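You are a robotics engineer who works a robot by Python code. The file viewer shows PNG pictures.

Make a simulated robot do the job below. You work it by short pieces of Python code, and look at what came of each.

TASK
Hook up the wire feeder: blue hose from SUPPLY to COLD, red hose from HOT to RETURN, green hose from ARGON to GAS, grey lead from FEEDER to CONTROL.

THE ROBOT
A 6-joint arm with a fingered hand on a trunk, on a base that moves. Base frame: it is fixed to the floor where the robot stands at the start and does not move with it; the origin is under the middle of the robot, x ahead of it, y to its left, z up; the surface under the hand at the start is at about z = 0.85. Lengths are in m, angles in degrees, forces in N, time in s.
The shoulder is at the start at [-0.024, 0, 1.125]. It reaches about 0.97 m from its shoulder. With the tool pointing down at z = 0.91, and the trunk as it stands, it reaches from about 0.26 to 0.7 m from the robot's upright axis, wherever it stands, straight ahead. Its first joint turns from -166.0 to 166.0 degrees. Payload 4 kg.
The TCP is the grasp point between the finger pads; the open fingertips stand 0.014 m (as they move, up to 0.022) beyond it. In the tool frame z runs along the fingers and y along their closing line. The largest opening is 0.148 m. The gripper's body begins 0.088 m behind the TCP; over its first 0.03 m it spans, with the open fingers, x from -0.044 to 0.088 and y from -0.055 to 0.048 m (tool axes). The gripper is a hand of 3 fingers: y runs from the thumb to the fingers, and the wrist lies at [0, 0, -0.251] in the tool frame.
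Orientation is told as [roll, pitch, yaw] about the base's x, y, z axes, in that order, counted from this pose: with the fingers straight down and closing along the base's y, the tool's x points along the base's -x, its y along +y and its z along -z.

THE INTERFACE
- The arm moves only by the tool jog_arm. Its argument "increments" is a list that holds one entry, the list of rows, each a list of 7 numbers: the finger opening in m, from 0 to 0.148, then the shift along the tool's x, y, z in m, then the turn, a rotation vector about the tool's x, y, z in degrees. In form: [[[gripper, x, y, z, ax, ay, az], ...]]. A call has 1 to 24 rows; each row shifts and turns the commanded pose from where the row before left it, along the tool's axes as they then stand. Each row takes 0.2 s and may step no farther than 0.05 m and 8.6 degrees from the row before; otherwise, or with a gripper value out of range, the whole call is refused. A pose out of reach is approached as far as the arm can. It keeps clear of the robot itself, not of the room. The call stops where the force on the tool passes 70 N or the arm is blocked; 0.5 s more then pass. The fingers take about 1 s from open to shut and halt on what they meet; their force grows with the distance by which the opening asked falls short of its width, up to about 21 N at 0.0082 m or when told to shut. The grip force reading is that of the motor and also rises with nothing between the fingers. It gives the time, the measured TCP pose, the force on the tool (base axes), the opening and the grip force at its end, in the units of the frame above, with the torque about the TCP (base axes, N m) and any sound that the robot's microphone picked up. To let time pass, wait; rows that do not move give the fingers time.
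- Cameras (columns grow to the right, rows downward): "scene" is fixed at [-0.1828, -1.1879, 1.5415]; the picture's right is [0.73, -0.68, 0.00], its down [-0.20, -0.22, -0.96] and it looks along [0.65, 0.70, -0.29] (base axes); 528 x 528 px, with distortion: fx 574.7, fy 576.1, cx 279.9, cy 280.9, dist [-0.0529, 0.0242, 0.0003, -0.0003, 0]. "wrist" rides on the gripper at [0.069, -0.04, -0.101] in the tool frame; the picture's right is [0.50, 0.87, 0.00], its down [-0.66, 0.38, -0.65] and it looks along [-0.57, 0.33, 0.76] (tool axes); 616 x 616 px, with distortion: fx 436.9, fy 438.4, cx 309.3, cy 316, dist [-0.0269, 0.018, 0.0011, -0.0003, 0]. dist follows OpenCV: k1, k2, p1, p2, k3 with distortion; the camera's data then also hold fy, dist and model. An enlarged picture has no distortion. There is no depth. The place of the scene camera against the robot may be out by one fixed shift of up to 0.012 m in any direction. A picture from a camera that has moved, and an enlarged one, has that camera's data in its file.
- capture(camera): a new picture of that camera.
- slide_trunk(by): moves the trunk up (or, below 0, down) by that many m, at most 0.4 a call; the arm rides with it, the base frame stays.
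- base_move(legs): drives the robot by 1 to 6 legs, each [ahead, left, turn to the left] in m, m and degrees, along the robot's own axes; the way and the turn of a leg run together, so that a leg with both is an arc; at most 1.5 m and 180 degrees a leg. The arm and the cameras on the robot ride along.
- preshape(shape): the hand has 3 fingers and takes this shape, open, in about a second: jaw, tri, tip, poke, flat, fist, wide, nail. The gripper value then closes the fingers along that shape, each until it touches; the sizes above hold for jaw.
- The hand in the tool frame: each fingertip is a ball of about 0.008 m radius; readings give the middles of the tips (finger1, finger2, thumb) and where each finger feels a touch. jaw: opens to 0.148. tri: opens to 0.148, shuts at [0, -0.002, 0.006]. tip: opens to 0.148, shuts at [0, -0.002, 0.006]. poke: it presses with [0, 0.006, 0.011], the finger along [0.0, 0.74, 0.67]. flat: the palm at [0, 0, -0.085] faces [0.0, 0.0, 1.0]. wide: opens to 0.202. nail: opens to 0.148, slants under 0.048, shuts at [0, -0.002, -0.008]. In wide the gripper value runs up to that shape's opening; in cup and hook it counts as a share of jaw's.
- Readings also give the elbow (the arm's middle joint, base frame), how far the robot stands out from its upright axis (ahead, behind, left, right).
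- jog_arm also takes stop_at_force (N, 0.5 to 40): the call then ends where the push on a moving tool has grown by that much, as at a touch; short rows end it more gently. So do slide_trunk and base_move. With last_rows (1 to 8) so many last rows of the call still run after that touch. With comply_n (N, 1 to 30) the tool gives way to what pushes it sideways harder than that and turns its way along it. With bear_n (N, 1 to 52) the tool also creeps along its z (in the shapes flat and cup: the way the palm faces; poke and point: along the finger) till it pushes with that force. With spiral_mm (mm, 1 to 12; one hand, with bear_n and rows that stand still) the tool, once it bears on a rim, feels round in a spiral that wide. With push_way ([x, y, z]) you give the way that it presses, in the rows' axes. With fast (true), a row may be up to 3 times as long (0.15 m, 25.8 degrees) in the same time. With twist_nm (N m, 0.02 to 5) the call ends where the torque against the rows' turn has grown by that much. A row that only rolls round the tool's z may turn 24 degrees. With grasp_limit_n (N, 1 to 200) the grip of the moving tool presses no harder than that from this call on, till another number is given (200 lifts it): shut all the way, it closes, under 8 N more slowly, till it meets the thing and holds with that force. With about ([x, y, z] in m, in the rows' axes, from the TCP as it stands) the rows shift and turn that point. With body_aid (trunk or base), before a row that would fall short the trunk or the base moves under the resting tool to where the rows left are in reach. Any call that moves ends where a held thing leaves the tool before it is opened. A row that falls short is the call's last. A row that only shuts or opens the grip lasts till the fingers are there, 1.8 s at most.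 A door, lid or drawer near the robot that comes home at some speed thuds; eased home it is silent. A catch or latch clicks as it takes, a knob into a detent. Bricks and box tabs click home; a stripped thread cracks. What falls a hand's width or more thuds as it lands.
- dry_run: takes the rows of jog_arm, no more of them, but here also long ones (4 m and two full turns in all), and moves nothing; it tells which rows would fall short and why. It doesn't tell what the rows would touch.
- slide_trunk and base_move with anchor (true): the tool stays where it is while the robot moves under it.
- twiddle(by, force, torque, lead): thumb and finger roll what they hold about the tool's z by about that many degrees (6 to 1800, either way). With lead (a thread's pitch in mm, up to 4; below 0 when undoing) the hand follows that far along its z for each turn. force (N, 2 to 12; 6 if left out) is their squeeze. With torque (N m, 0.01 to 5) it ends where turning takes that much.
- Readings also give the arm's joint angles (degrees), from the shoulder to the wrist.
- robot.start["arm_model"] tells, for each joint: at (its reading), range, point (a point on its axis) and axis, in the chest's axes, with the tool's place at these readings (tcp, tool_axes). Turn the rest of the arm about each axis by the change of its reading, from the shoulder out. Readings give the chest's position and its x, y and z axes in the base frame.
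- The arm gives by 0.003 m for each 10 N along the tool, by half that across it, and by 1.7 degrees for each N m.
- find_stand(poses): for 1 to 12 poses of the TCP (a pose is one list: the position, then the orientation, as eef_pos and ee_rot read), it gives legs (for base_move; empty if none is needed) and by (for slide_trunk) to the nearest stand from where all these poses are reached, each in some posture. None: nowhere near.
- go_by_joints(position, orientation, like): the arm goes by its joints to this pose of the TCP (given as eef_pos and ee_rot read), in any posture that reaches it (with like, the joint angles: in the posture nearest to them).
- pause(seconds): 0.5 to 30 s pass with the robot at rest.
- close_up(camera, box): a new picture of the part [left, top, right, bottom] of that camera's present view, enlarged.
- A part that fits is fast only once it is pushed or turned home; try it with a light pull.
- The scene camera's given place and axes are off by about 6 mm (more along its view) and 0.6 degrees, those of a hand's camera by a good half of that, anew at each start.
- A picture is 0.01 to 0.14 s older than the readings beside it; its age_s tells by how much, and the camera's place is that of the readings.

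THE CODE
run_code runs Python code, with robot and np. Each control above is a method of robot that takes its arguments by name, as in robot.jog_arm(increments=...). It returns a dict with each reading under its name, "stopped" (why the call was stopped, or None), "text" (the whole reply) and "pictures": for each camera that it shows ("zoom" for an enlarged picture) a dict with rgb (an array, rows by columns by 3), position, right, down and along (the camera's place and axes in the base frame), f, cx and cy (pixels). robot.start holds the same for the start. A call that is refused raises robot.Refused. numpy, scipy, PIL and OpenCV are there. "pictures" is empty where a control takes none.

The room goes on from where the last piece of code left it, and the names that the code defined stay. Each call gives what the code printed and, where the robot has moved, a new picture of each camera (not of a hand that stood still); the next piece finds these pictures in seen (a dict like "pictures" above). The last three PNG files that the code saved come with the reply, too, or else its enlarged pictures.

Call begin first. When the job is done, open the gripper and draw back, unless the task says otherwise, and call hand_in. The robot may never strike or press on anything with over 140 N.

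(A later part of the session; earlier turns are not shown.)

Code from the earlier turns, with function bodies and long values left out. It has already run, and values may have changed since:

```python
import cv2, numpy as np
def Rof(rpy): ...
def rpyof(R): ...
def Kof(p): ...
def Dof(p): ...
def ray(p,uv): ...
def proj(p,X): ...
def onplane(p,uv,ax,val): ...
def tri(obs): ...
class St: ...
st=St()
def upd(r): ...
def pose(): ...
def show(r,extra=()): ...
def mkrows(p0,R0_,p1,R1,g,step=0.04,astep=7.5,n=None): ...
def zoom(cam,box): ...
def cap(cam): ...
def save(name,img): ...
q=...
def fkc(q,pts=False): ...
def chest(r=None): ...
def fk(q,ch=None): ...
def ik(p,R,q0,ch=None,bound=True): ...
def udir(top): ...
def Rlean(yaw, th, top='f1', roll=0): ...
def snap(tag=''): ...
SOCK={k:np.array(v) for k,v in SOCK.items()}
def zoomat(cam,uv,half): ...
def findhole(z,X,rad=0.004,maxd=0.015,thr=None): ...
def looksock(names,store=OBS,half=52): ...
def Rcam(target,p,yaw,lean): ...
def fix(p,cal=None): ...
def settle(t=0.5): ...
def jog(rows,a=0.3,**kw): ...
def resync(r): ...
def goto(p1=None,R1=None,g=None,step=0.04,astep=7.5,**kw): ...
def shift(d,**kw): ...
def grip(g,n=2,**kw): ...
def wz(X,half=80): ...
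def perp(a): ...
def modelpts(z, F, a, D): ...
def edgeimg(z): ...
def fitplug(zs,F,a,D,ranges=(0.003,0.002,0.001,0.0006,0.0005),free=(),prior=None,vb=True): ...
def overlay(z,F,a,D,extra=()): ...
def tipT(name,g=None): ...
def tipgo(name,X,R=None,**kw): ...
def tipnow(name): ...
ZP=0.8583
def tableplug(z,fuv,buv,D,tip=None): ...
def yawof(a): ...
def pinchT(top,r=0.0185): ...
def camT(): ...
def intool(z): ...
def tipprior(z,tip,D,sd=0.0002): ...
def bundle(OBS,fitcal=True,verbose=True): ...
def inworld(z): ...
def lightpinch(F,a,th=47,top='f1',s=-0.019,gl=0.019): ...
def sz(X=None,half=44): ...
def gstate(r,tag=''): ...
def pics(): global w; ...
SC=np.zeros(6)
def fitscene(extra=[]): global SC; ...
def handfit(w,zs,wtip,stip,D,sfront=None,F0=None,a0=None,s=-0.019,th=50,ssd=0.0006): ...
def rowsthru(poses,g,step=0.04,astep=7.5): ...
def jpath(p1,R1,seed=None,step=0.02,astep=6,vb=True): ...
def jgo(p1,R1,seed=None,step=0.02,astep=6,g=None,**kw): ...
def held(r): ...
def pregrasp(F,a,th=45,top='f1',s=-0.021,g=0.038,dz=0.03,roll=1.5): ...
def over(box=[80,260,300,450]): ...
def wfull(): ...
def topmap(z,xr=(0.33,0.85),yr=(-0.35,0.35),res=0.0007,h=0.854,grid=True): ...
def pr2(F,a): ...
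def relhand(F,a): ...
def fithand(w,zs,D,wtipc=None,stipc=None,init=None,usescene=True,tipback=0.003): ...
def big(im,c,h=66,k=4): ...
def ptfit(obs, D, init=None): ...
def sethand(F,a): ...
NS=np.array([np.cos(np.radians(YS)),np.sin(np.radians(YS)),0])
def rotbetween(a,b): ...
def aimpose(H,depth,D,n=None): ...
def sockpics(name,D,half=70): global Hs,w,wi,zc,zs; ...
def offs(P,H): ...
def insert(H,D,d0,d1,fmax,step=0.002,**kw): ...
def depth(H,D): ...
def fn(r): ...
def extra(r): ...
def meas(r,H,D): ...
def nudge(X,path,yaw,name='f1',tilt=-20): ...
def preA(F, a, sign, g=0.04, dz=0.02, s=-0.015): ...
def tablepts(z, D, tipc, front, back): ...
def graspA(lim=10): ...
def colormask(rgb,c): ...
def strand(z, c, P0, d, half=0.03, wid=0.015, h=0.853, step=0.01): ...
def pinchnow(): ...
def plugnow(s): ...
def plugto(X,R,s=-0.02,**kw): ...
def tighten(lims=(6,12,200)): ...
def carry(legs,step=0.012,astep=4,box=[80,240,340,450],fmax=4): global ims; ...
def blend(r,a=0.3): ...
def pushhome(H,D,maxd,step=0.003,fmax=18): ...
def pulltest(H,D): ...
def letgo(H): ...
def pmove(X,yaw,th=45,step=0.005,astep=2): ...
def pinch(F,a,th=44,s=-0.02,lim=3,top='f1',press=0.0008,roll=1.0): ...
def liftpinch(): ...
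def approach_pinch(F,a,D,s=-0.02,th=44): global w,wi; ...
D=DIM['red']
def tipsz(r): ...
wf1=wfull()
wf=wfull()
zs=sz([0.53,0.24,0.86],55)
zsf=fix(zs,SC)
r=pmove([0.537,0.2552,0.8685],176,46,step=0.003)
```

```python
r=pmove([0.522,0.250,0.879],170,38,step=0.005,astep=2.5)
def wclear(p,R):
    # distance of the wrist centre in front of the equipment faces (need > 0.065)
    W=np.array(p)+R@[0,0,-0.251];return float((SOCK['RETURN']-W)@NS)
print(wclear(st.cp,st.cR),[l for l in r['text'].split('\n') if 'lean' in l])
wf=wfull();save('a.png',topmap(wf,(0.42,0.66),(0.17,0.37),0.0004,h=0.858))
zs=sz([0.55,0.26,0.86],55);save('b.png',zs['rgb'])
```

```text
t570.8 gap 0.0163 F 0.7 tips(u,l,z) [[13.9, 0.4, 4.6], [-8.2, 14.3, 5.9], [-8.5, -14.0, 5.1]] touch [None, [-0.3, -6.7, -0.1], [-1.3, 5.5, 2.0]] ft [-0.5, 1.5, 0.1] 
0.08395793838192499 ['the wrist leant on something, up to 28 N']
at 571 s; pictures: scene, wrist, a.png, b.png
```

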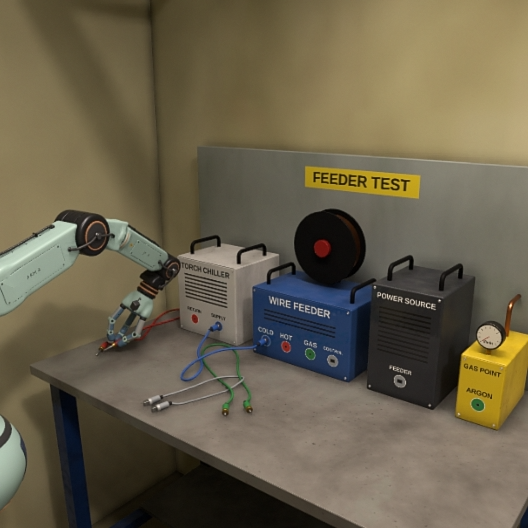

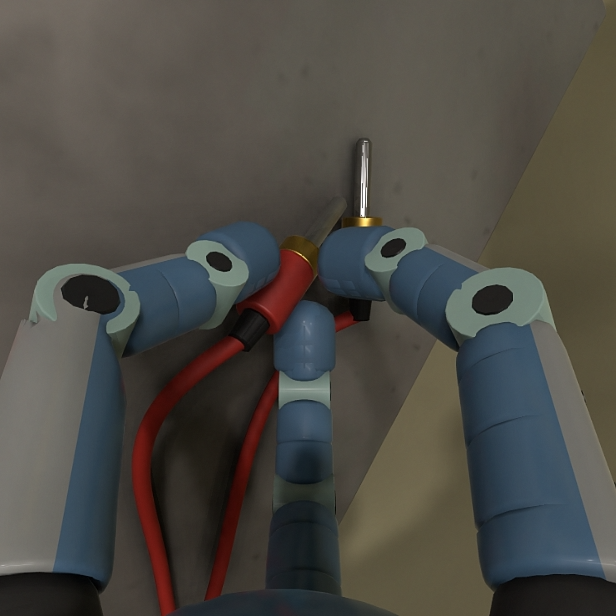

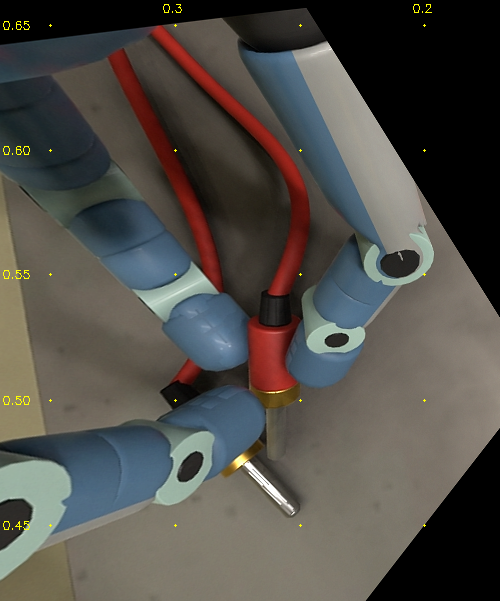

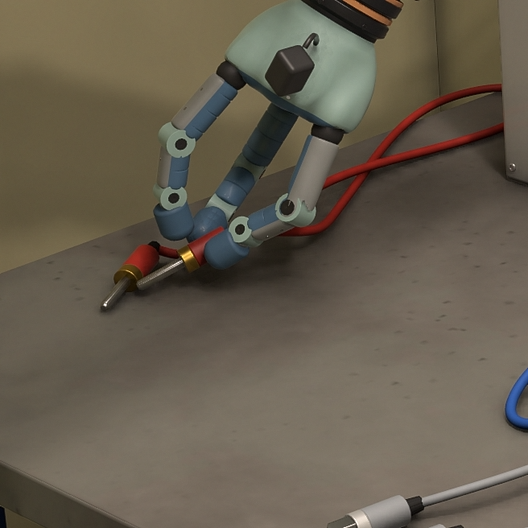

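```python
r=pmove([0.505,0.225,0.870],178,45,step=0.005,astep=2.5)
r=grip(0.0128,2,grasp_limit_n=3.5);gstate(r)
r=settle();gstate(r)
if held(r):
    for X,yaw in [([0.47,0.15,0.874],-175),([0.46,0.07,0.874],-160)]:
        r=pmove(X,yaw,45,step=0.006,astep=2.2)
        if not held(r):break
zs=fix(zoom('scene',[50,280,270,440]),SC)
save('a.png',zs['rgb'])
wf=wfull();save('b.png',topmap(wf,(0.36,0.66),(-0.2,0.15),0.0006,h=0.853))
```

```text
t572.7 gap 0.0162 F 1.0 tips(u,l,z) [[13.9, 0.4, 4.6], [-8.2, 14.3, 5.9], [-8.5, -14.0, 5.1]] touch [None, [-1.4, -7.0, 0.7], [-0.7, 6.3, 2.1]] ft [-0.1, 0.2, 0.1] 
 t573.4 gap 0.014 F 3.5 tips(u,l,z) [[10.6, -0.3, 3.7], [-7.3, 14.1, 6.1], [-7.7, -12.7, 6.5]] touch [None, [-0.6, -6.6, 0.0], [-1.2, 6.2, -0.5]] ft [-0.1, -0.1, -1.0] 
 t573.9 gap 0.0142 F 3.2 tips(u,l,z) [[10.0, 0.9, 4.0], [-6.5, 13.1, 6.0], [-7.7, -12.7, 6.5]] touch [None, [-1.6, -4.8, 0.2], [-1.1, 5.8, -0.5]] ft [0.7, -0.3, -0.8] 
 t577.2 gap 0.014 F 2.8 tips(u,l,z) [[10.0, 0.9, 4.0], [-7.4, 13.3, 6.3], [-8.6, -14.0, 6.0]] touch [None, [-1.6, -6.2, -0.1], [0.3, 6.1, 1.4]] ft [-0.3, 1.0, -0.8] 
 t580.3 gap 0.014 F 3.1 tips(u,l,z) [[10.0, 0.9, 4.0], [-8.2, 14.6, 5.7], [-8.6, -14.0, 6.0]] touch [None, [-0.2, -7.3, 0.6], [0.0, 6.2, 0.9]] ft [0.5, -0.2, -0.9]
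at 580 s; pictures: scene, wrist, a.png, b.png
```

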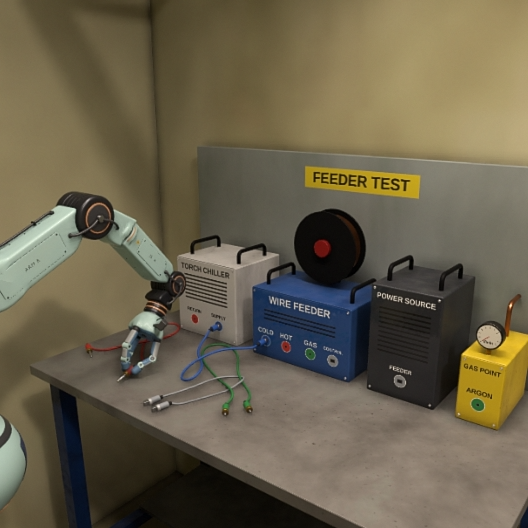

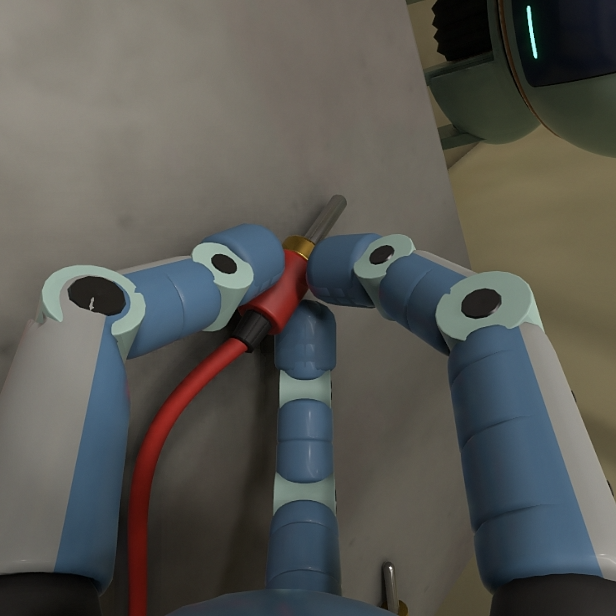

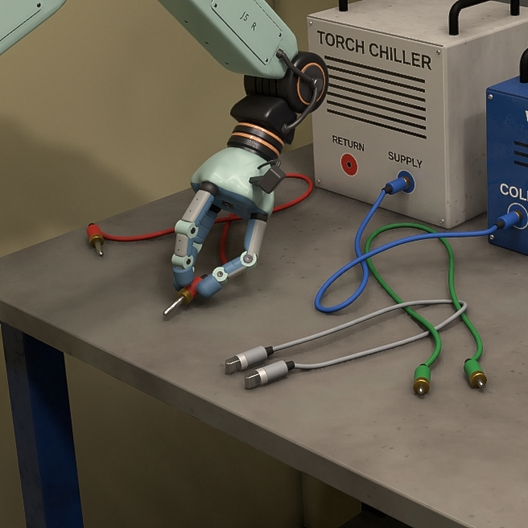

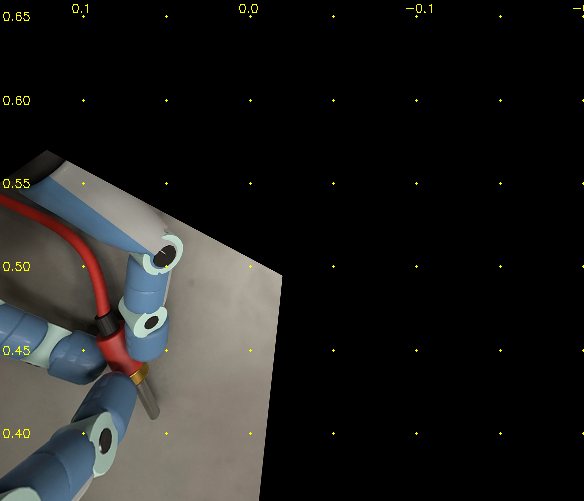

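```python
for uv in [(272,350),(300,340),(330,329),(370,312),(400,303),(440,299),(320,308),(345,303),(330,275)]:print(uv,onplane(zs,uv,2,0.854).round(4))
for X,yaw in [([0.475,0.0,0.878],-150),([0.50,-0.06,0.884],-147)]:
    r=pmove(X,yaw,45,step=0.006,astep=2.2)
    if not held(r):break
print(wclear(st.cp,st.cR))
wf=wfull();save('b.png',topmap(wf,(0.40,0.62),(-0.2,0.04),0.0004,h=0.853))
zs=fix(sz([0.51,-0.09,0.86],44),SC);save('a.png',zs['rgb'])
```

```text
(272, 350) [ 0.4638 -0.0781  0.854 ]
(300, 340) [ 0.4966 -0.0792  0.854 ]
(330, 329) [ 0.5333 -0.0799  0.854 ]
(370, 312) [ 0.5873 -0.0765  0.854 ]
(400, 303) [ 0.6242 -0.0811  0.854 ]
(440, 299) [ 0.6626 -0.103   0.854 ]
(320, 308) [ 0.5528 -0.032   0.854 ]
(345, 303) [ 0.5798 -0.0404  0.854 ]
(330, 275) [0.6079 0.0299 0.854 ]
 t583.3 gap 0.0134 F 2.9 tips(u,l,z) [[10.0, 0.9, 4.0], [-7.5, 13.0, 6.8], [-8.6, -14.0, 6.0]] touch [None, [-1.1, -6.2, 0.7], [-0.4, 5.7, 1.1]] ft [0.1, 0.3, -0.6] 
 t585.7 gap 0.0134 F 2.4 tips(u,l,z) [[10.0, 0.9, 4.0], [-7.5, 13.0, 6.8], [-8.6, -14.0, 6.0]] touch [None, [-2.0, -6.0, 0.3], [-0.5, 6.6, 1.5]] ft [0.3, 0.5, 0.0] 
0.13976532008399953
at 586 s; pictures: scene, wrist, b.png, a.png
```

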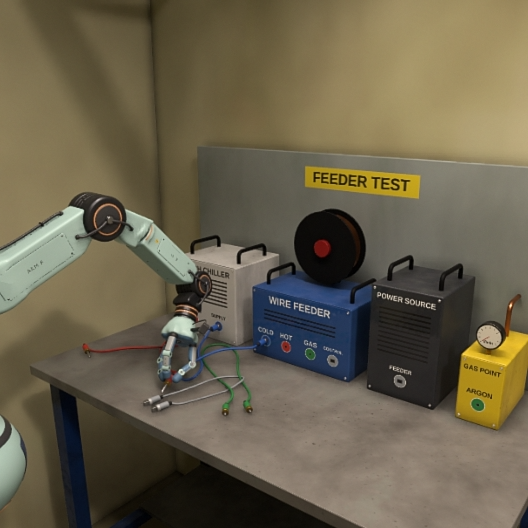

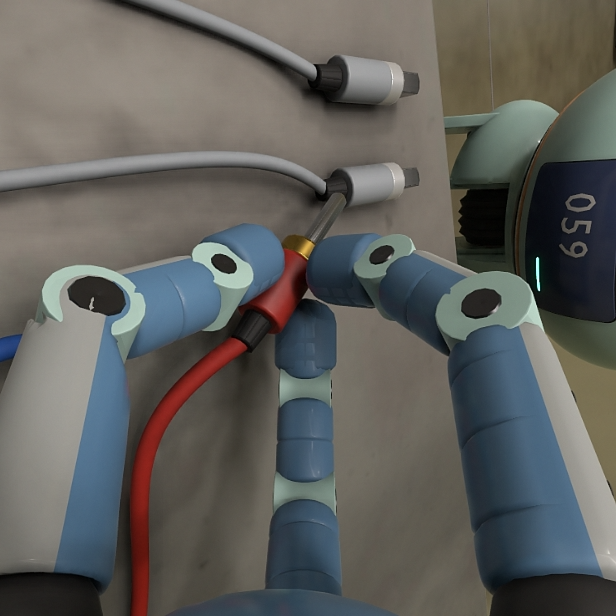

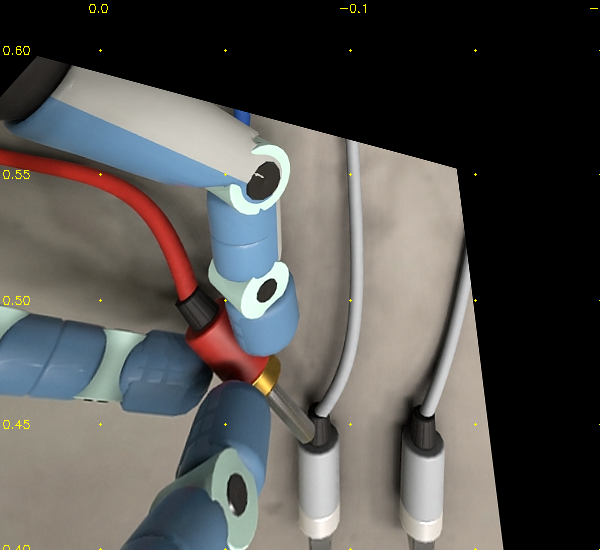

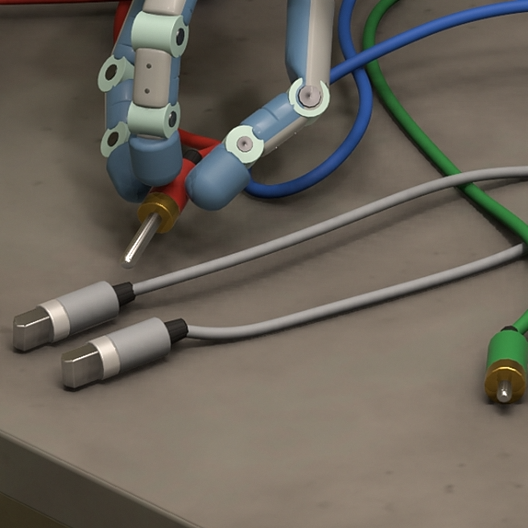

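```python
def curvetri(z1,pts1,z2,pts2):
    # for each pixel in z1, the 3D point whose image in z2 lies on the polyline pts2
    from scipy.interpolate import interp1d
    pts2=np.array(pts2,float);t=np.linspace(0,len(pts2)-1,600);C=interp1d(np.arange(len(pts2)),pts2,axis=0,kind='quadratic' if len(pts2)>2 else 'linear')(t)
    out=[]
    for uv in pts1:
        best=None
        for h in np.arange(0.848,0.91,0.0005):
            P=onplane(z1,uv,2,h);d=np.linalg.norm(C-proj(z2,P),axis=1).min()
            if best is None or d<best[0]:best=(d,P)
        out.append(np.r_[best[1],best[0]])
    return np.array(out).round(4)
print(curvetri(wf,[(300,173),(260,160),(200,160),(130,165),(60,174),(5,180)],zs,[(135,288),(190,270),(250,253),(310,231),(370,207),(420,187),(470,177),(520,173)]))
print(wf['position'])
```

```text
[[ 0.4744 -0.0949  0.8645  0.3025]
 [ 0.4915 -0.1003  0.866   0.2007]
 [ 0.5123 -0.1017  0.865   0.4562]
 [ 0.5334 -0.1017  0.865   0.1732]
 [ 0.5513 -0.1009  0.8645  0.4552]
 [ 0.5636 -0.1004  0.865   0.5727]]
[ 0.573  -0.0954  0.9968]
at 586 s; pictures: none, as the robot has not moved
```

```python
r=pmove([0.527,-0.1025,0.884],-146,46,step=0.006,astep=2.2);print(wclear(st.cp,st.cR))
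ims=[]
for z_ in (0.875,0.8665):
    r=pmove([0.527,-0.1025,z_],-146,46,step=0.003);print(tipsz(r))
    ims.append(np.vstack([cv2.resize(wz(st.cp+st.cR@np.array([0,0,0.02]),150)['rgb'],(440,440)),cv2.resize(sz(None,30)['rgb'],(440,440))]))
save('a.png',np.hstack(ims))
```

```text
t587.8 gap 0.0135 F 2.3 tips(u,l,z) [[10.3, -0.5, 5.1], [-7.5, 13.0, 6.8], [-8.6, -14.0, 6.0]] touch [None, [-1.5, -5.7, -0.3], [-0.0, 4.5, 0.3]] ft [0.8, 0.6, -0.2] 
0.11976533561637176
 t588.9 gap 0.0147 F 2.9 tips(u,l,z) [[9.8, -0.0, 4.0], [-7.5, 13.0, 6.8], [-8.6, -14.0, 6.0]] touch [None, [-0.8, -6.1, -0.7], [0.5, 7.1, 0.8]] ft [0.2, -0.2, 0.0] 
[0.8895 0.8752 0.8749]
 t590.0 gap 0.0147 F 2.2 tips(u,l,z) [[9.6, 0.1, 4.6], [-7.5, 13.1, 5.1], [-8.6, -14.0, 6.0]] touch [None, [-1.3, -5.6, 1.0], [-0.1, 6.0, 0.7]] ft [-0.3, -0.2, 0.2] 
[0.8799 0.8673 0.8658]
at 591 s; pictures: scene, wrist, a.png
```

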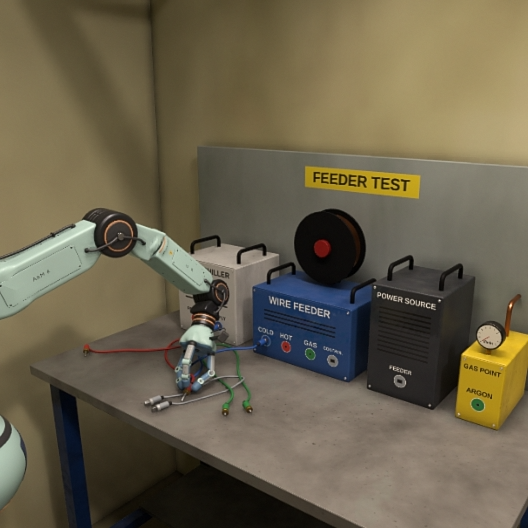

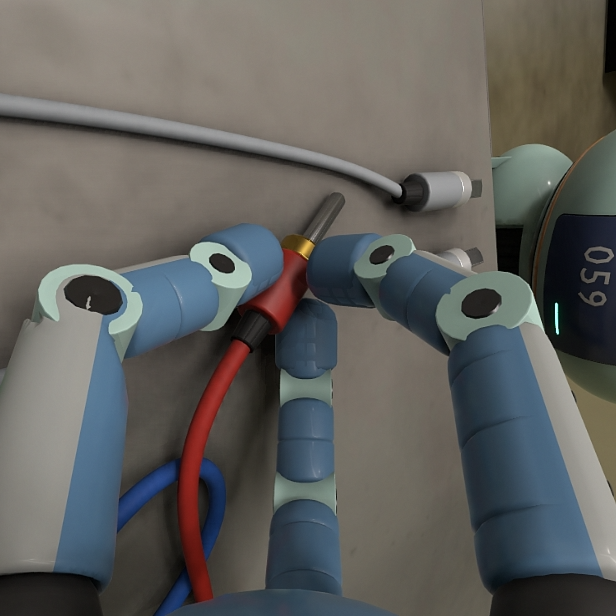

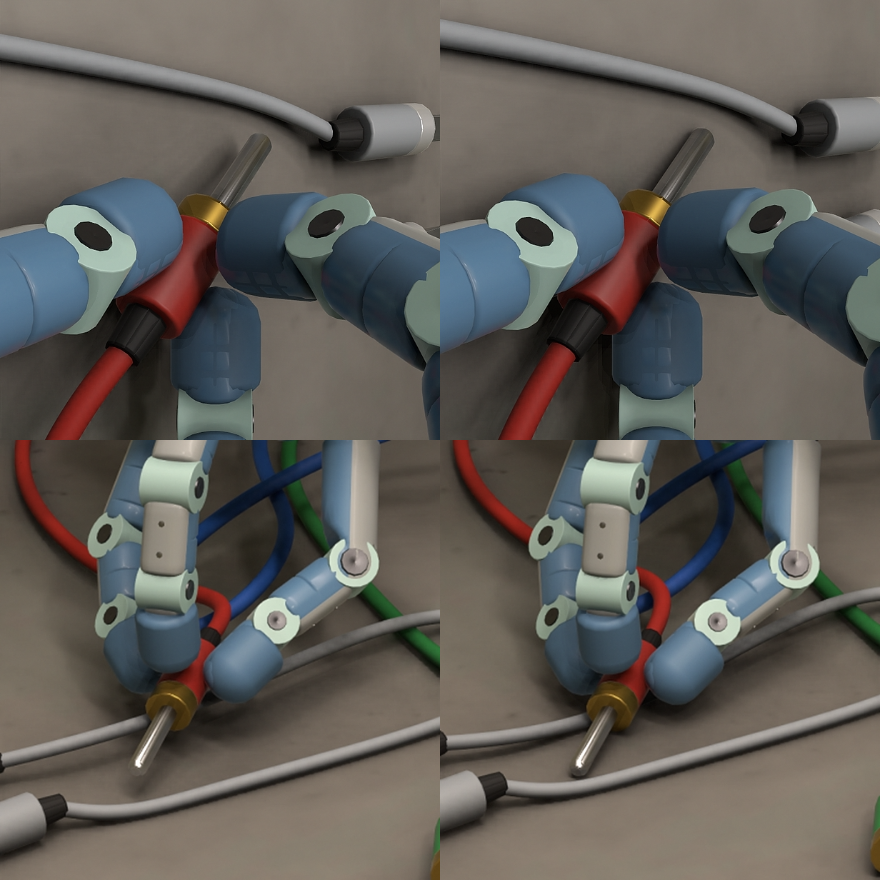

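```python
r=shift([0,0,-0.0015],step=0.0015);gstate(r)
r=grip(0.022,2);gstate(r)
r=shift([0,0,-0.009],step=0.001,stop_at_force=2.5);gstate(r)
r=shift([0,0,-0.001],a=0);gstate(r);print(tipsz(r))
def two(h1=150,h2=30):return np.vstack([cv2.resize(wz(st.cp+st.cR@np.array([0,0,0.02]),h1)['rgb'],(440,440)),cv2.resize(sz(None,h2)['rgb'],(440,440))])
ims=[two()]
r=grip(0.0,1,grasp_limit_n=3);r=settle();gstate(r);print(tipsz(r))
ims.append(two())
save('a.png',np.hstack(ims))
```

```text
t591.3 gap 0.0147 F 2.9 tips(u,l,z) [[9.6, 0.1, 4.6], [-6.7, 12.5, 5.5], [-8.6, -14.0, 6.0]] touch [None, [-1.8, -5.2, 0.4], [-0.5, 6.5, 1.5]] ft [0.3, -0.2, 1.2] 
 t592.6 gap 0.0219 F 0.1 tips(u,l,z) [[17.8, 0.1, 4.8], [-8.9, 15.5, 5.9], [-9.3, -16.8, 6.1]] touch [None, None, None] ft [-0.5, 0.8, -0.7] 
STOPPED stopped in row 8: the force on the tool changed by as much as was asked; the commanded pose now lies on the row's line, as far along as the tool got
 t594.9 gap 0.0223 F 0.0 tips(u,l,z) [[17.9, -0.4, 4.6], [-8.9, 15.5, 5.9], [-9.2, -15.8, 5.6]] touch [None, None, [-4.8, 1.5, 9.7]] ft [0.1, 0.3, 1.6] stopped in row 8: the force on the tool changed by as much as was asked; the commanded pose now lies on the row's line, as far along as the tool got
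 t595.4 gap 0.0235 F 0.1 tips(u,l,z) [[17.9, -0.4, 4.6], [-8.9, 15.5, 5.9], [-9.5, -16.2, 5.6]] touch [None, None, [-4.3, 0.9, 8.7]] ft [0.8, 0.0, 2.5] 
[0.8794 0.8592 0.859 ]
 t597.0 gap 0.0151 F 3.2 tips(u,l,z) [[11.5, -0.1, 6.4], [-7.7, 14.8, 5.9], [-8.4, -13.4, 6.2]] touch [[-5.6, -1.4, 3.9], [0.0, -6.1, -1.7], [0.9, 5.4, 0.7]] ft [0.2, -0.8, 0.7] 
[0.8741 0.8605 0.8598]
at 597 s; pictures: scene, wrist, a.png
```

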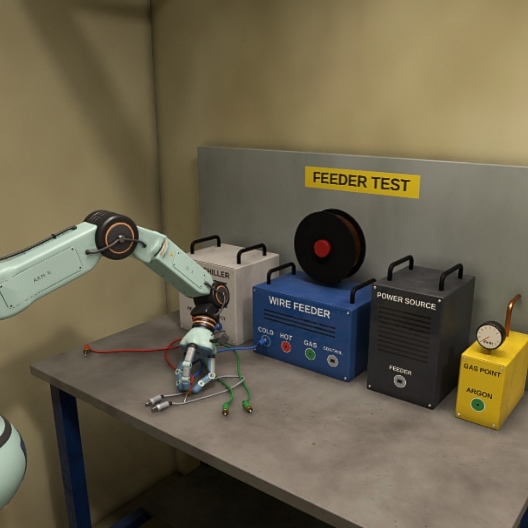

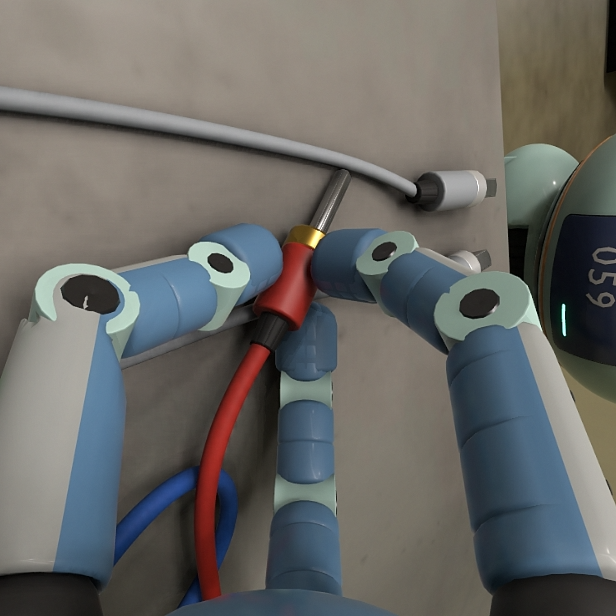

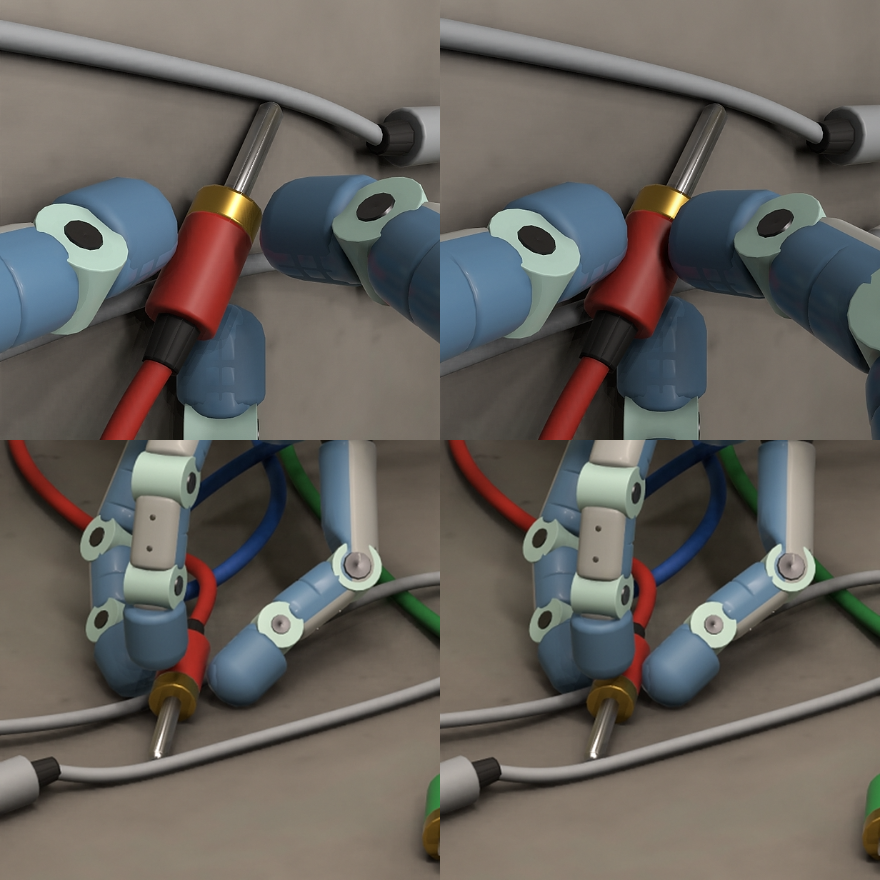

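```python
r=tighten()
w=wz(st.cp+st.cR@np.array([0,0,0.02]),110);wi=inworld(w);zs=sz(None,30);zc=fix(zs,SC)
save('a.png',w['rgb']);save('b.png',zs['rgb'])
```

```text
t598.0 gap 0.0146 F 3.5 tips(u,l,z) [[10.8, 0.5, 4.7], [-7.5, 14.8, 5.8], [-8.4, -13.4, 6.2]] touch [[-5.6, -0.6, 3.6], [1.0, -7.2, -2.3], [2.0, 5.4, 0.0]] ft [-0.5, 0.5, 0.5] 
6 t599.3 gap 0.0154 F 4.1 tips(u,l,z) [[10.4, 0.0, 4.7], [-6.4, 15.0, 5.1], [-8.4, -13.4, 6.2]] touch [[-5.5, 0.1, 2.8], [-0.9, -7.3, -1.3], [1.7, 5.3, -0.3]] ft [0.2, 0.2, -1.0] 
12 t600.4 gap 0.0143 F 8.6 tips(u,l,z) [[9.6, 0.4, 3.9], [-6.2, 13.2, 4.7], [-8.4, -13.4, 6.2]] touch [[-5.5, -0.5, 3.2], [-0.7, -4.1, -0.4], [2.1, 5.1, 0.5]] ft [-0.9, 0.4, -0.3] 
200 t601.5 gap 0.0142 F 14.7 tips(u,l,z) [[8.0, -0.3, 3.8], [-6.2, 13.2, 4.7], [-7.6, -12.8, 5.3]] touch [[-3.6, -1.8, 4.5], [0.1, -5.8, -0.4], [2.1, 4.3, -0.1]] ft [-0.8, -0.2, -0.5] 
 t603.1 gap 0.0145 F 14.9 tips(u,l,z) [[8.0, -0.3, 3.8], [-6.2, 13.2, 4.7], [-7.6, -12.8, 5.3]] touch [[-4.0, -1.3, 4.5], [0.6, -5.4, -0.9], [2.5, 4.5, 1.2]] ft [-0.1, 0.0, -1.0]
at 603 s; pictures: scene, wrist, a.png, b.png
```

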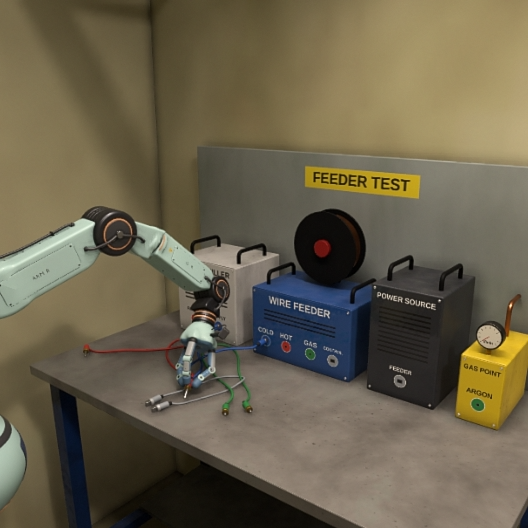

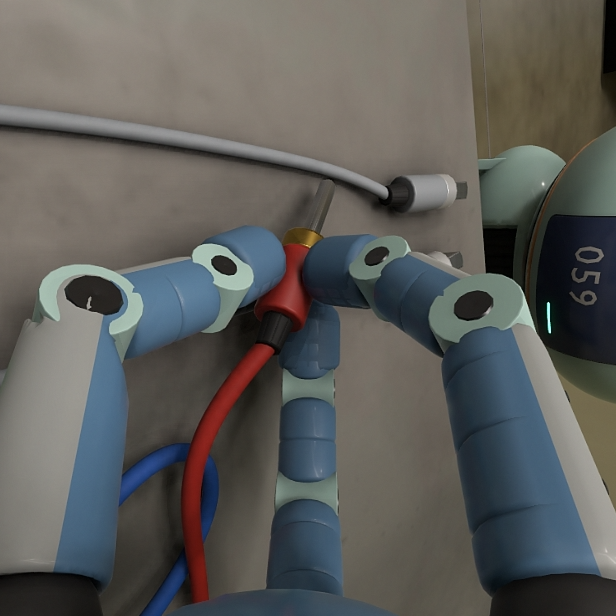

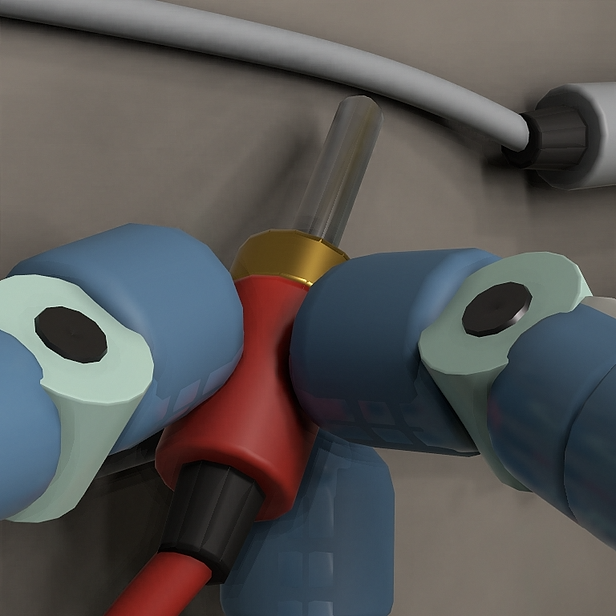

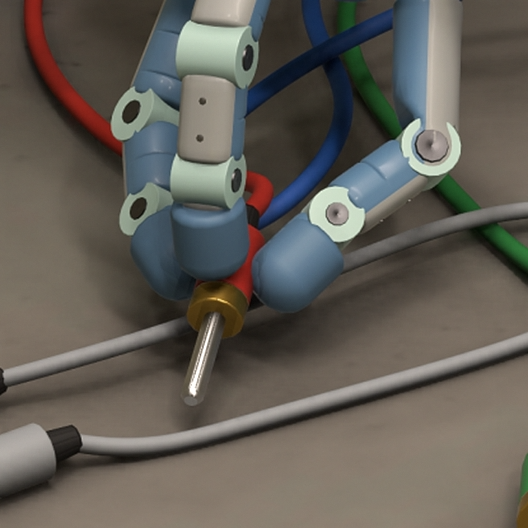

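```python
F,a=ptfit([(wi,0.027,(358,118),0.0004),(wi,-0.03,(228,470),0.0008),(wi,-0.04,(197,552),0.0006),(zc,0.027,(195,392),0.001),(zc,0.0,(215,316),0.001)],D)
sethand(F,a)
save('a.png',overlay(wi,F,a,D))
print(r['joint angles'])
for p,yaw,th,seed in [([0.53,-0.07,0.93],170,35,None),([0.54,-0.05,0.95],110,25,None),([0.57,-0.07,0.96],50,20,None),([0.66,-0.13,0.975],-10,25,[-5,25,0,100,0,20,45]),([0.71,-0.153,0.935],-8,58,[0,35,0,105,0,-30,45])]:
    q=np.array(r['joint angles']) if 'q' not in dir() or yaw==170 else q
    q,e=ik(np.array(p),Rlean(yaw,th),q if seed is None else seed);print(q,e,wclear(p,Rlean(yaw,th)))
```

```text
F [ 0.5135 -0.1166  0.8711] tip [ 0.4922 -0.1346  0.8601] yaw -140.0 pitch -21.6 [1.1 0.7 0.1 0.5 0.4 0.2 1.4 1.2 2.4 1.3]
centroid s -17.2, axis offset lat -1.9 up -3.3 mm, lean 67.9 side -5.7
[-0.7, 55.3, 0.0, 69.3, -23.4, 89.1, -143.8]
[   7.9   47.8    0.    70.4    2.1   89.2 -118.8] 0.0 0.13967223483774832
[ 15.1  33.    0.   92.8  24.8  64.3 -79.6] 0.0 0.24334590800889055
[ 15.5  23.8   0.  106.7  33.6  38.5 -31.1] 0.0 0.3013719575406061
[11.7 27.   0.  98.9  5.6 21.7 54. ] 0.0 0.25701725536168235
[ 14.   37.    0.  110.8 -10.8 -33.7  67.5] 0.0 0.314538846631053
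at 603 s; pictures: a.png
```

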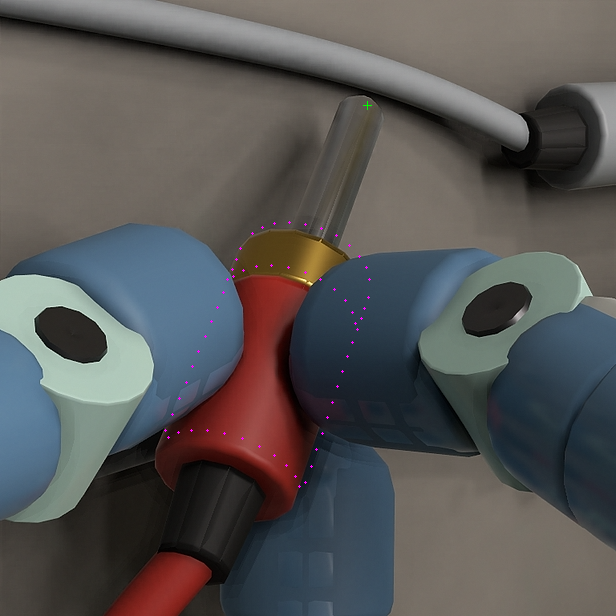

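```python
r=shift([0,0,0.02],step=0.005);gstate(r)
r=carry([([0.53,-0.07,0.95],170,33,None),([0.54,-0.04,0.975],110,22,None),([0.57,-0.05,0.98],50,18,None)])
```

```text
t604.3 gap 0.0145 F 14.5 tips(u,l,z) [[8.0, -0.3, 3.8], [-6.2, 13.2, 4.7], [-7.6, -12.8, 5.3]] touch [[-4.3, -0.8, 4.6], [0.5, -5.9, -0.6], [2.0, 4.3, 0.8]] ft [-0.4, 0.7, -0.5] 
q [  -0.6   53.1    0.    69.9  -23.4   90.4 -144.5] -> [   7.9   44.6    0.    72.5    2.1   88.4 -118.8] err 0.0 dev 0.007 n 12
 t607.0 gap 0.0145 F 14.6 tips(u,l,z) [[8.0, -0.3, 3.8], [-6.2, 13.2, 4.7], [-7.6, -12.8, 5.3]] touch [[-5.5, 0.3, 3.8], [0.6, -4.8, -1.3], [1.9, 3.3, 0.7]] ft [0.0, 0.6, 0.3] 
[7.7, 44.3, 0.0, 72.8, 1.9, 88.0, -118.8]
q [   7.9   44.5    0.    72.6    2.    88.3 -118.9] -> [ 13.1  29.1   0.   94.1  22.4  63.8 -75.7] err 0.0 dev 0.006 n 16
 t610.7 gap 0.0136 F 14.4 tips(u,l,z) [[8.1, -0.4, 4.7], [-5.2, 12.6, 4.9], [-7.3, -12.6, 5.9]] touch [[-5.2, -0.1, 2.5], [0.8, -5.2, -0.7], [-0.2, 4.4, 0.3]] ft [0.2, 0.5, -0.5] 
[12.9, 29.0, 0.0, 94.3, 22.4, 63.6, -75.6]
q [ 13.1  29.    0.   94.2  22.4  63.7 -75.7] -> [ 12.3  21.3   0.  106.1  27.9  40.  -22.8] err 0.0 dev 0.004 n 16
 t614.3 gap 0.0136 F 14.6 tips(u,l,z) [[8.1, -0.4, 4.7], [-4.0, 13.1, 5.3], [-7.3, -12.6, 5.9]] touch [[-5.4, -0.1, 1.4], [-1.0, -5.4, -1.1], [0.7, 4.6, 0.1]] ft [0.0, 0.7, -0.3] 
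[12.1, 21.5, 0.0, 105.8, 27.6, 40.2, -22.4]
at 614 s; pictures: scene, wrist, c.png
```

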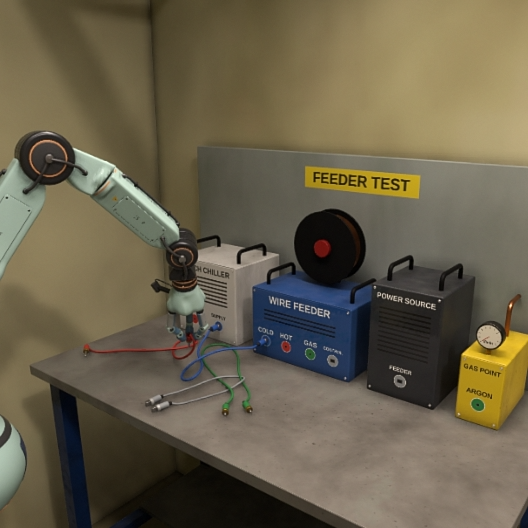

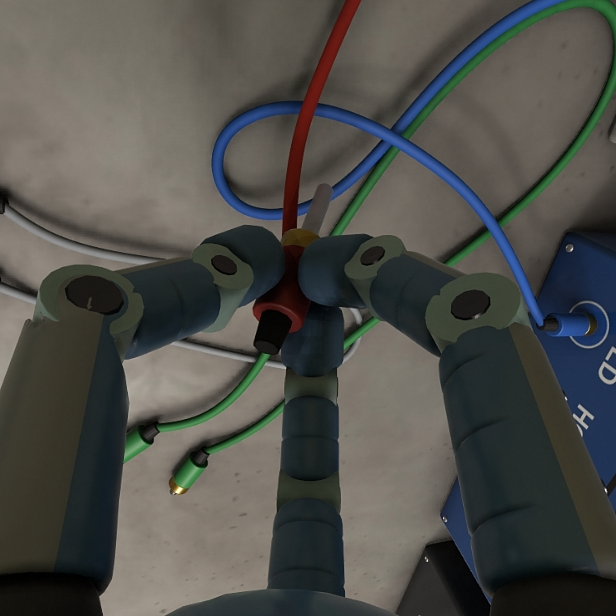

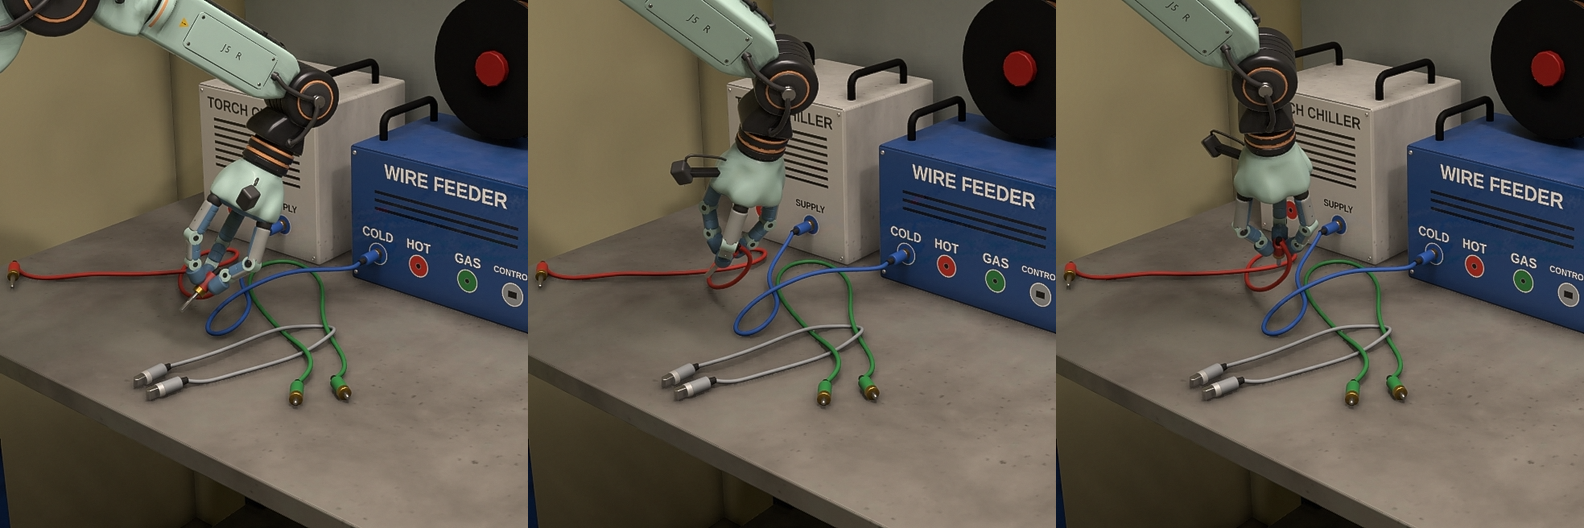

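```python
r=carry([([0.66,-0.13,0.975],-11.5,25,[11,25,0,100,0,20,45]),([0.71,-0.153,0.935],-12,56,[12,35,0,105,0,-30,55])])
H=SOCK['HOT'].copy()
p,R=aimpose(H,-0.03,D);print(p,ik(p,R,np.array(r['joint angles'])))
if held(r):
    r=goto(p+[0,0,0.004],R,step=0.008,astep=3);gstate(r)
    r=settle();sockpics('HOT',D,100)
```

```text
q [ 12.3  21.4   0.  105.9  27.7  40.1 -22.6] -> [11.4 27.1  0.  98.9  3.4 21.7 57.6] err 0.0 dev 0.010 n 16
 t617.9 gap 0.0136 F 14.6 tips(u,l,z) [[8.1, -0.4, 4.7], [-4.0, 13.1, 5.3], [-7.3, -12.6, 5.9]] touch [[-5.4, 0.6, 1.7], [-0.9, -5.9, -0.5], [0.0, 4.0, 0.2]] ft [0.4, -0.2, -0.7] 
[11.3, 27.0, 0.0, 99.2, 4.1, 21.0, 57.0]
q [11.4 27.1  0.  98.9  3.6 21.5 57.5] -> [ 12.2  36.3   0.  110.2  -2.  -30.   63. ] err 0.0 dev 0.015 n 10
STOPPED stopped in row 10: the held thing left the tool; the commanded pose is now the measured one
 t620.4 gap 0.0029 F 0.0 tips(u,l,z) [[5.4, -0.0, 4.9], [-4.9, 8.9, 5.6], [-4.7, -9.5, 5.8]] touch [None, None, None] ft [0.3, 0.1, 0.0] stopped in row 10: the held thing left the tool; the commanded pose is now the measured one
[12.0, 35.4, 0.0, 110.1, -1.6, -27.6, 62.4]
HALT
[ 0.7381 -0.1533  0.907 ] (array([ 19.4,  47.7,   0. , 103.3, -32.3, -49.6,  77.8]), 0.0)
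at 620 s; pictures: scene, wrist, c.png
```

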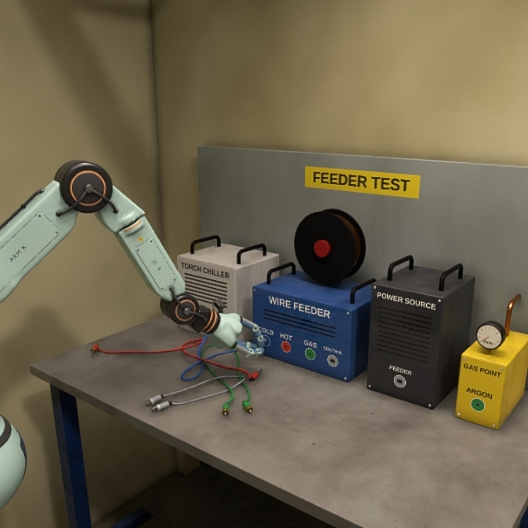

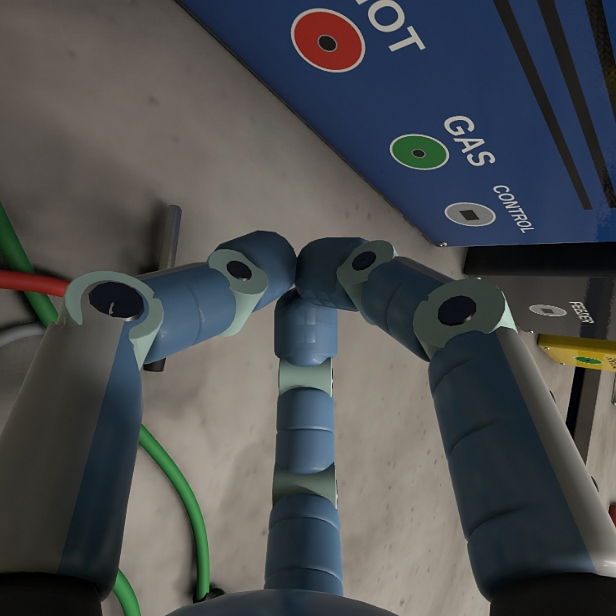

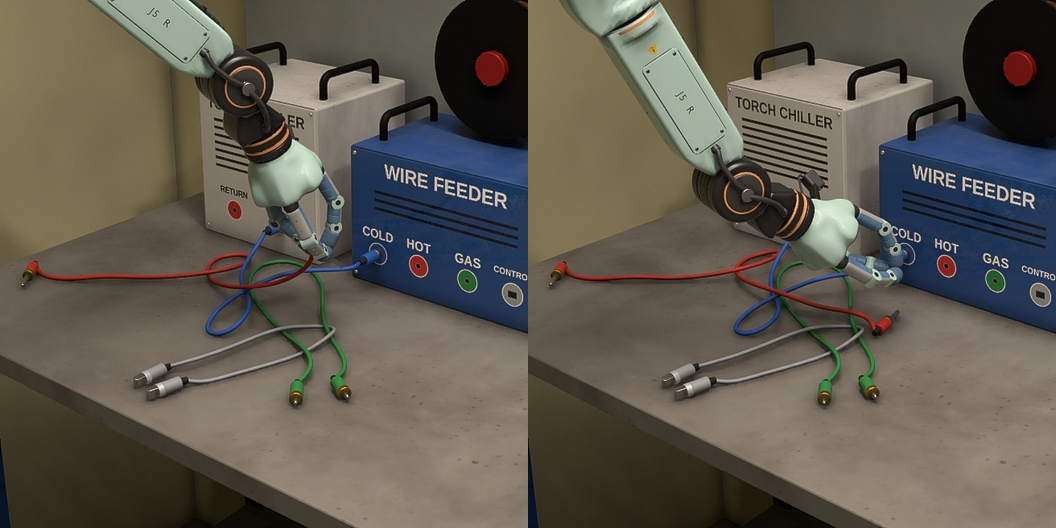

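```python
print(extra(r))
r=grip(0.06,2,grasp_limit_n=200);print(extra(r))
r=shift([-0.02,0,0.04],step=0.02)
r=jgo([0.60,-0.13,1.02],Rlean(-12,15),[12,20,0,100,0,25,55],g=0.148);print(r['joint angles'])
wf=wfull();save('a.png',topmap(wf,(0.45,0.85),(-0.35,0.2),0.0006,h=0.854))
zs=fix(zoom('scene',[170,310,310,430]),SC);save('b.png',zs['rgb'])
```

```text
[]
[]
q [ 12.8  28.6   0.  114.5  -3.4 -25.1  63.6] -> [ 12.9  19.7   0.  100.1   3.   37.8  57.3] err 0.0 dev 0.023 n 9
[12.9, 19.6, 0.0, 100.2, 3.4, 37.9, 57.1]
at 625 s; pictures: scene, wrist, a.png, b.png
```

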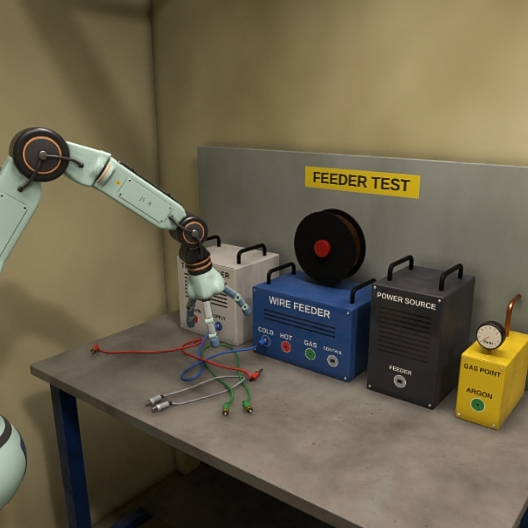

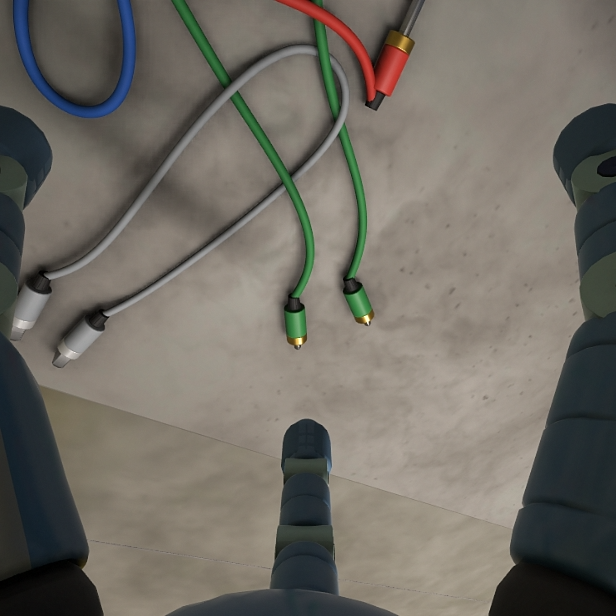

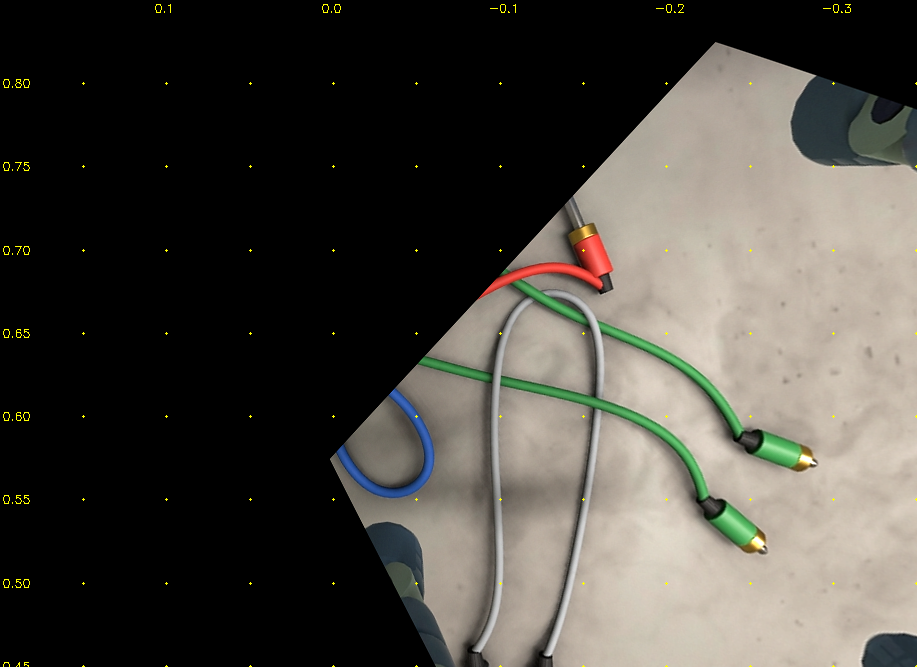

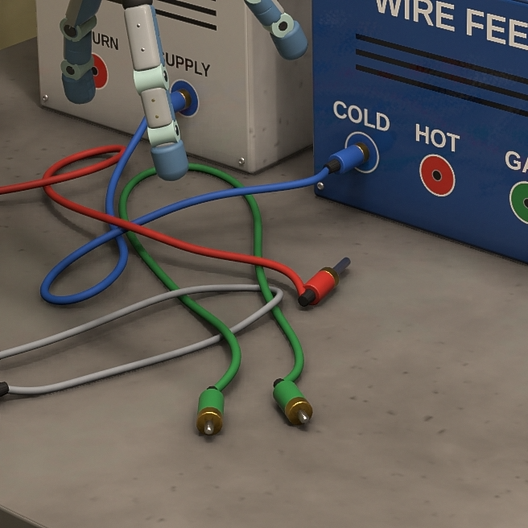

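```python
wz0=inworld(wz([0.70,-0.155,0.858],70))
F=np.array([0.714,-0.149,ZP]);a=np.array([np.cos(np.radians(22)),np.sin(np.radians(22)),0])
r=jgo([0.66,-0.145,0.97],Rlean(-12.8,52),[12,30,0,105,0,-25,60],g=0.045);print(r['joint angles'])
R=Rlean(22,47,'f1',1.0);P=F+a*-0.014
p=P-R@pinchT('f1')
print(ik(p,R,np.array(r['joint angles'])))
r=jgo(p+[0,0,0.045],R,None,step=0.02,astep=5,g=0.04);print(r['joint angles'])
r=goto(p+[0,0,0.025],R,g=0.04);r=settle();gstate(r)
w=wz(st.cp+st.cR@np.array([0,0,0.03]),130);wi=inworld(w)
F2,a2,_=fitplug([wi],F,a,D,ranges=(0.004,0.003,0.002,0.001,0.0006),prior=lambda F,a:[(F[2]-ZP)/0.0005,a[2]/0.01])
save('a.png',overlay(wi,F2,a2,D));save('b.png',sz(F,36)['rgb'])
```

```text
q [ 12.9  19.7   0.  100.    3.1  38.   57.2] -> [ 12.4  26.5   0.  118.9  -1.5 -24.8  62.9] err 0.0 dev 0.022 n 9
[12.3, 26.6, 0.0, 118.9, -1.2, -24.7, 62.7]
(array([ 23.6,  46.6,   0. ,  95.4, -80.3, -34.9, 106.2]), 0.0)
q [ 12.4  26.5   0.  118.9  -1.4 -24.8  62.9] -> [ 23.8  41.3   0.   96.7 -86.3 -34.6 113.4] err 0.0 dev 0.037 n 14
[23.7, 41.4, 0.0, 96.6, -86.4, -34.7, 113.8]
 t631.6 gap 0.0401 F 0.1 tips(u,l,z) [[28.1, 0.2, 5.8], [-13.8, 24.3, 5.5], [-14.5, -24.3, 5.5]] touch [None, None, None] ft [-0.6, -0.7, 0.0] 
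F [ 0.7144 -0.1528  0.8602] yaw 16.4 pitch 20.0 inl 27/41 {}
at 632 s; pictures: scene, wrist, a.png, b.png
```

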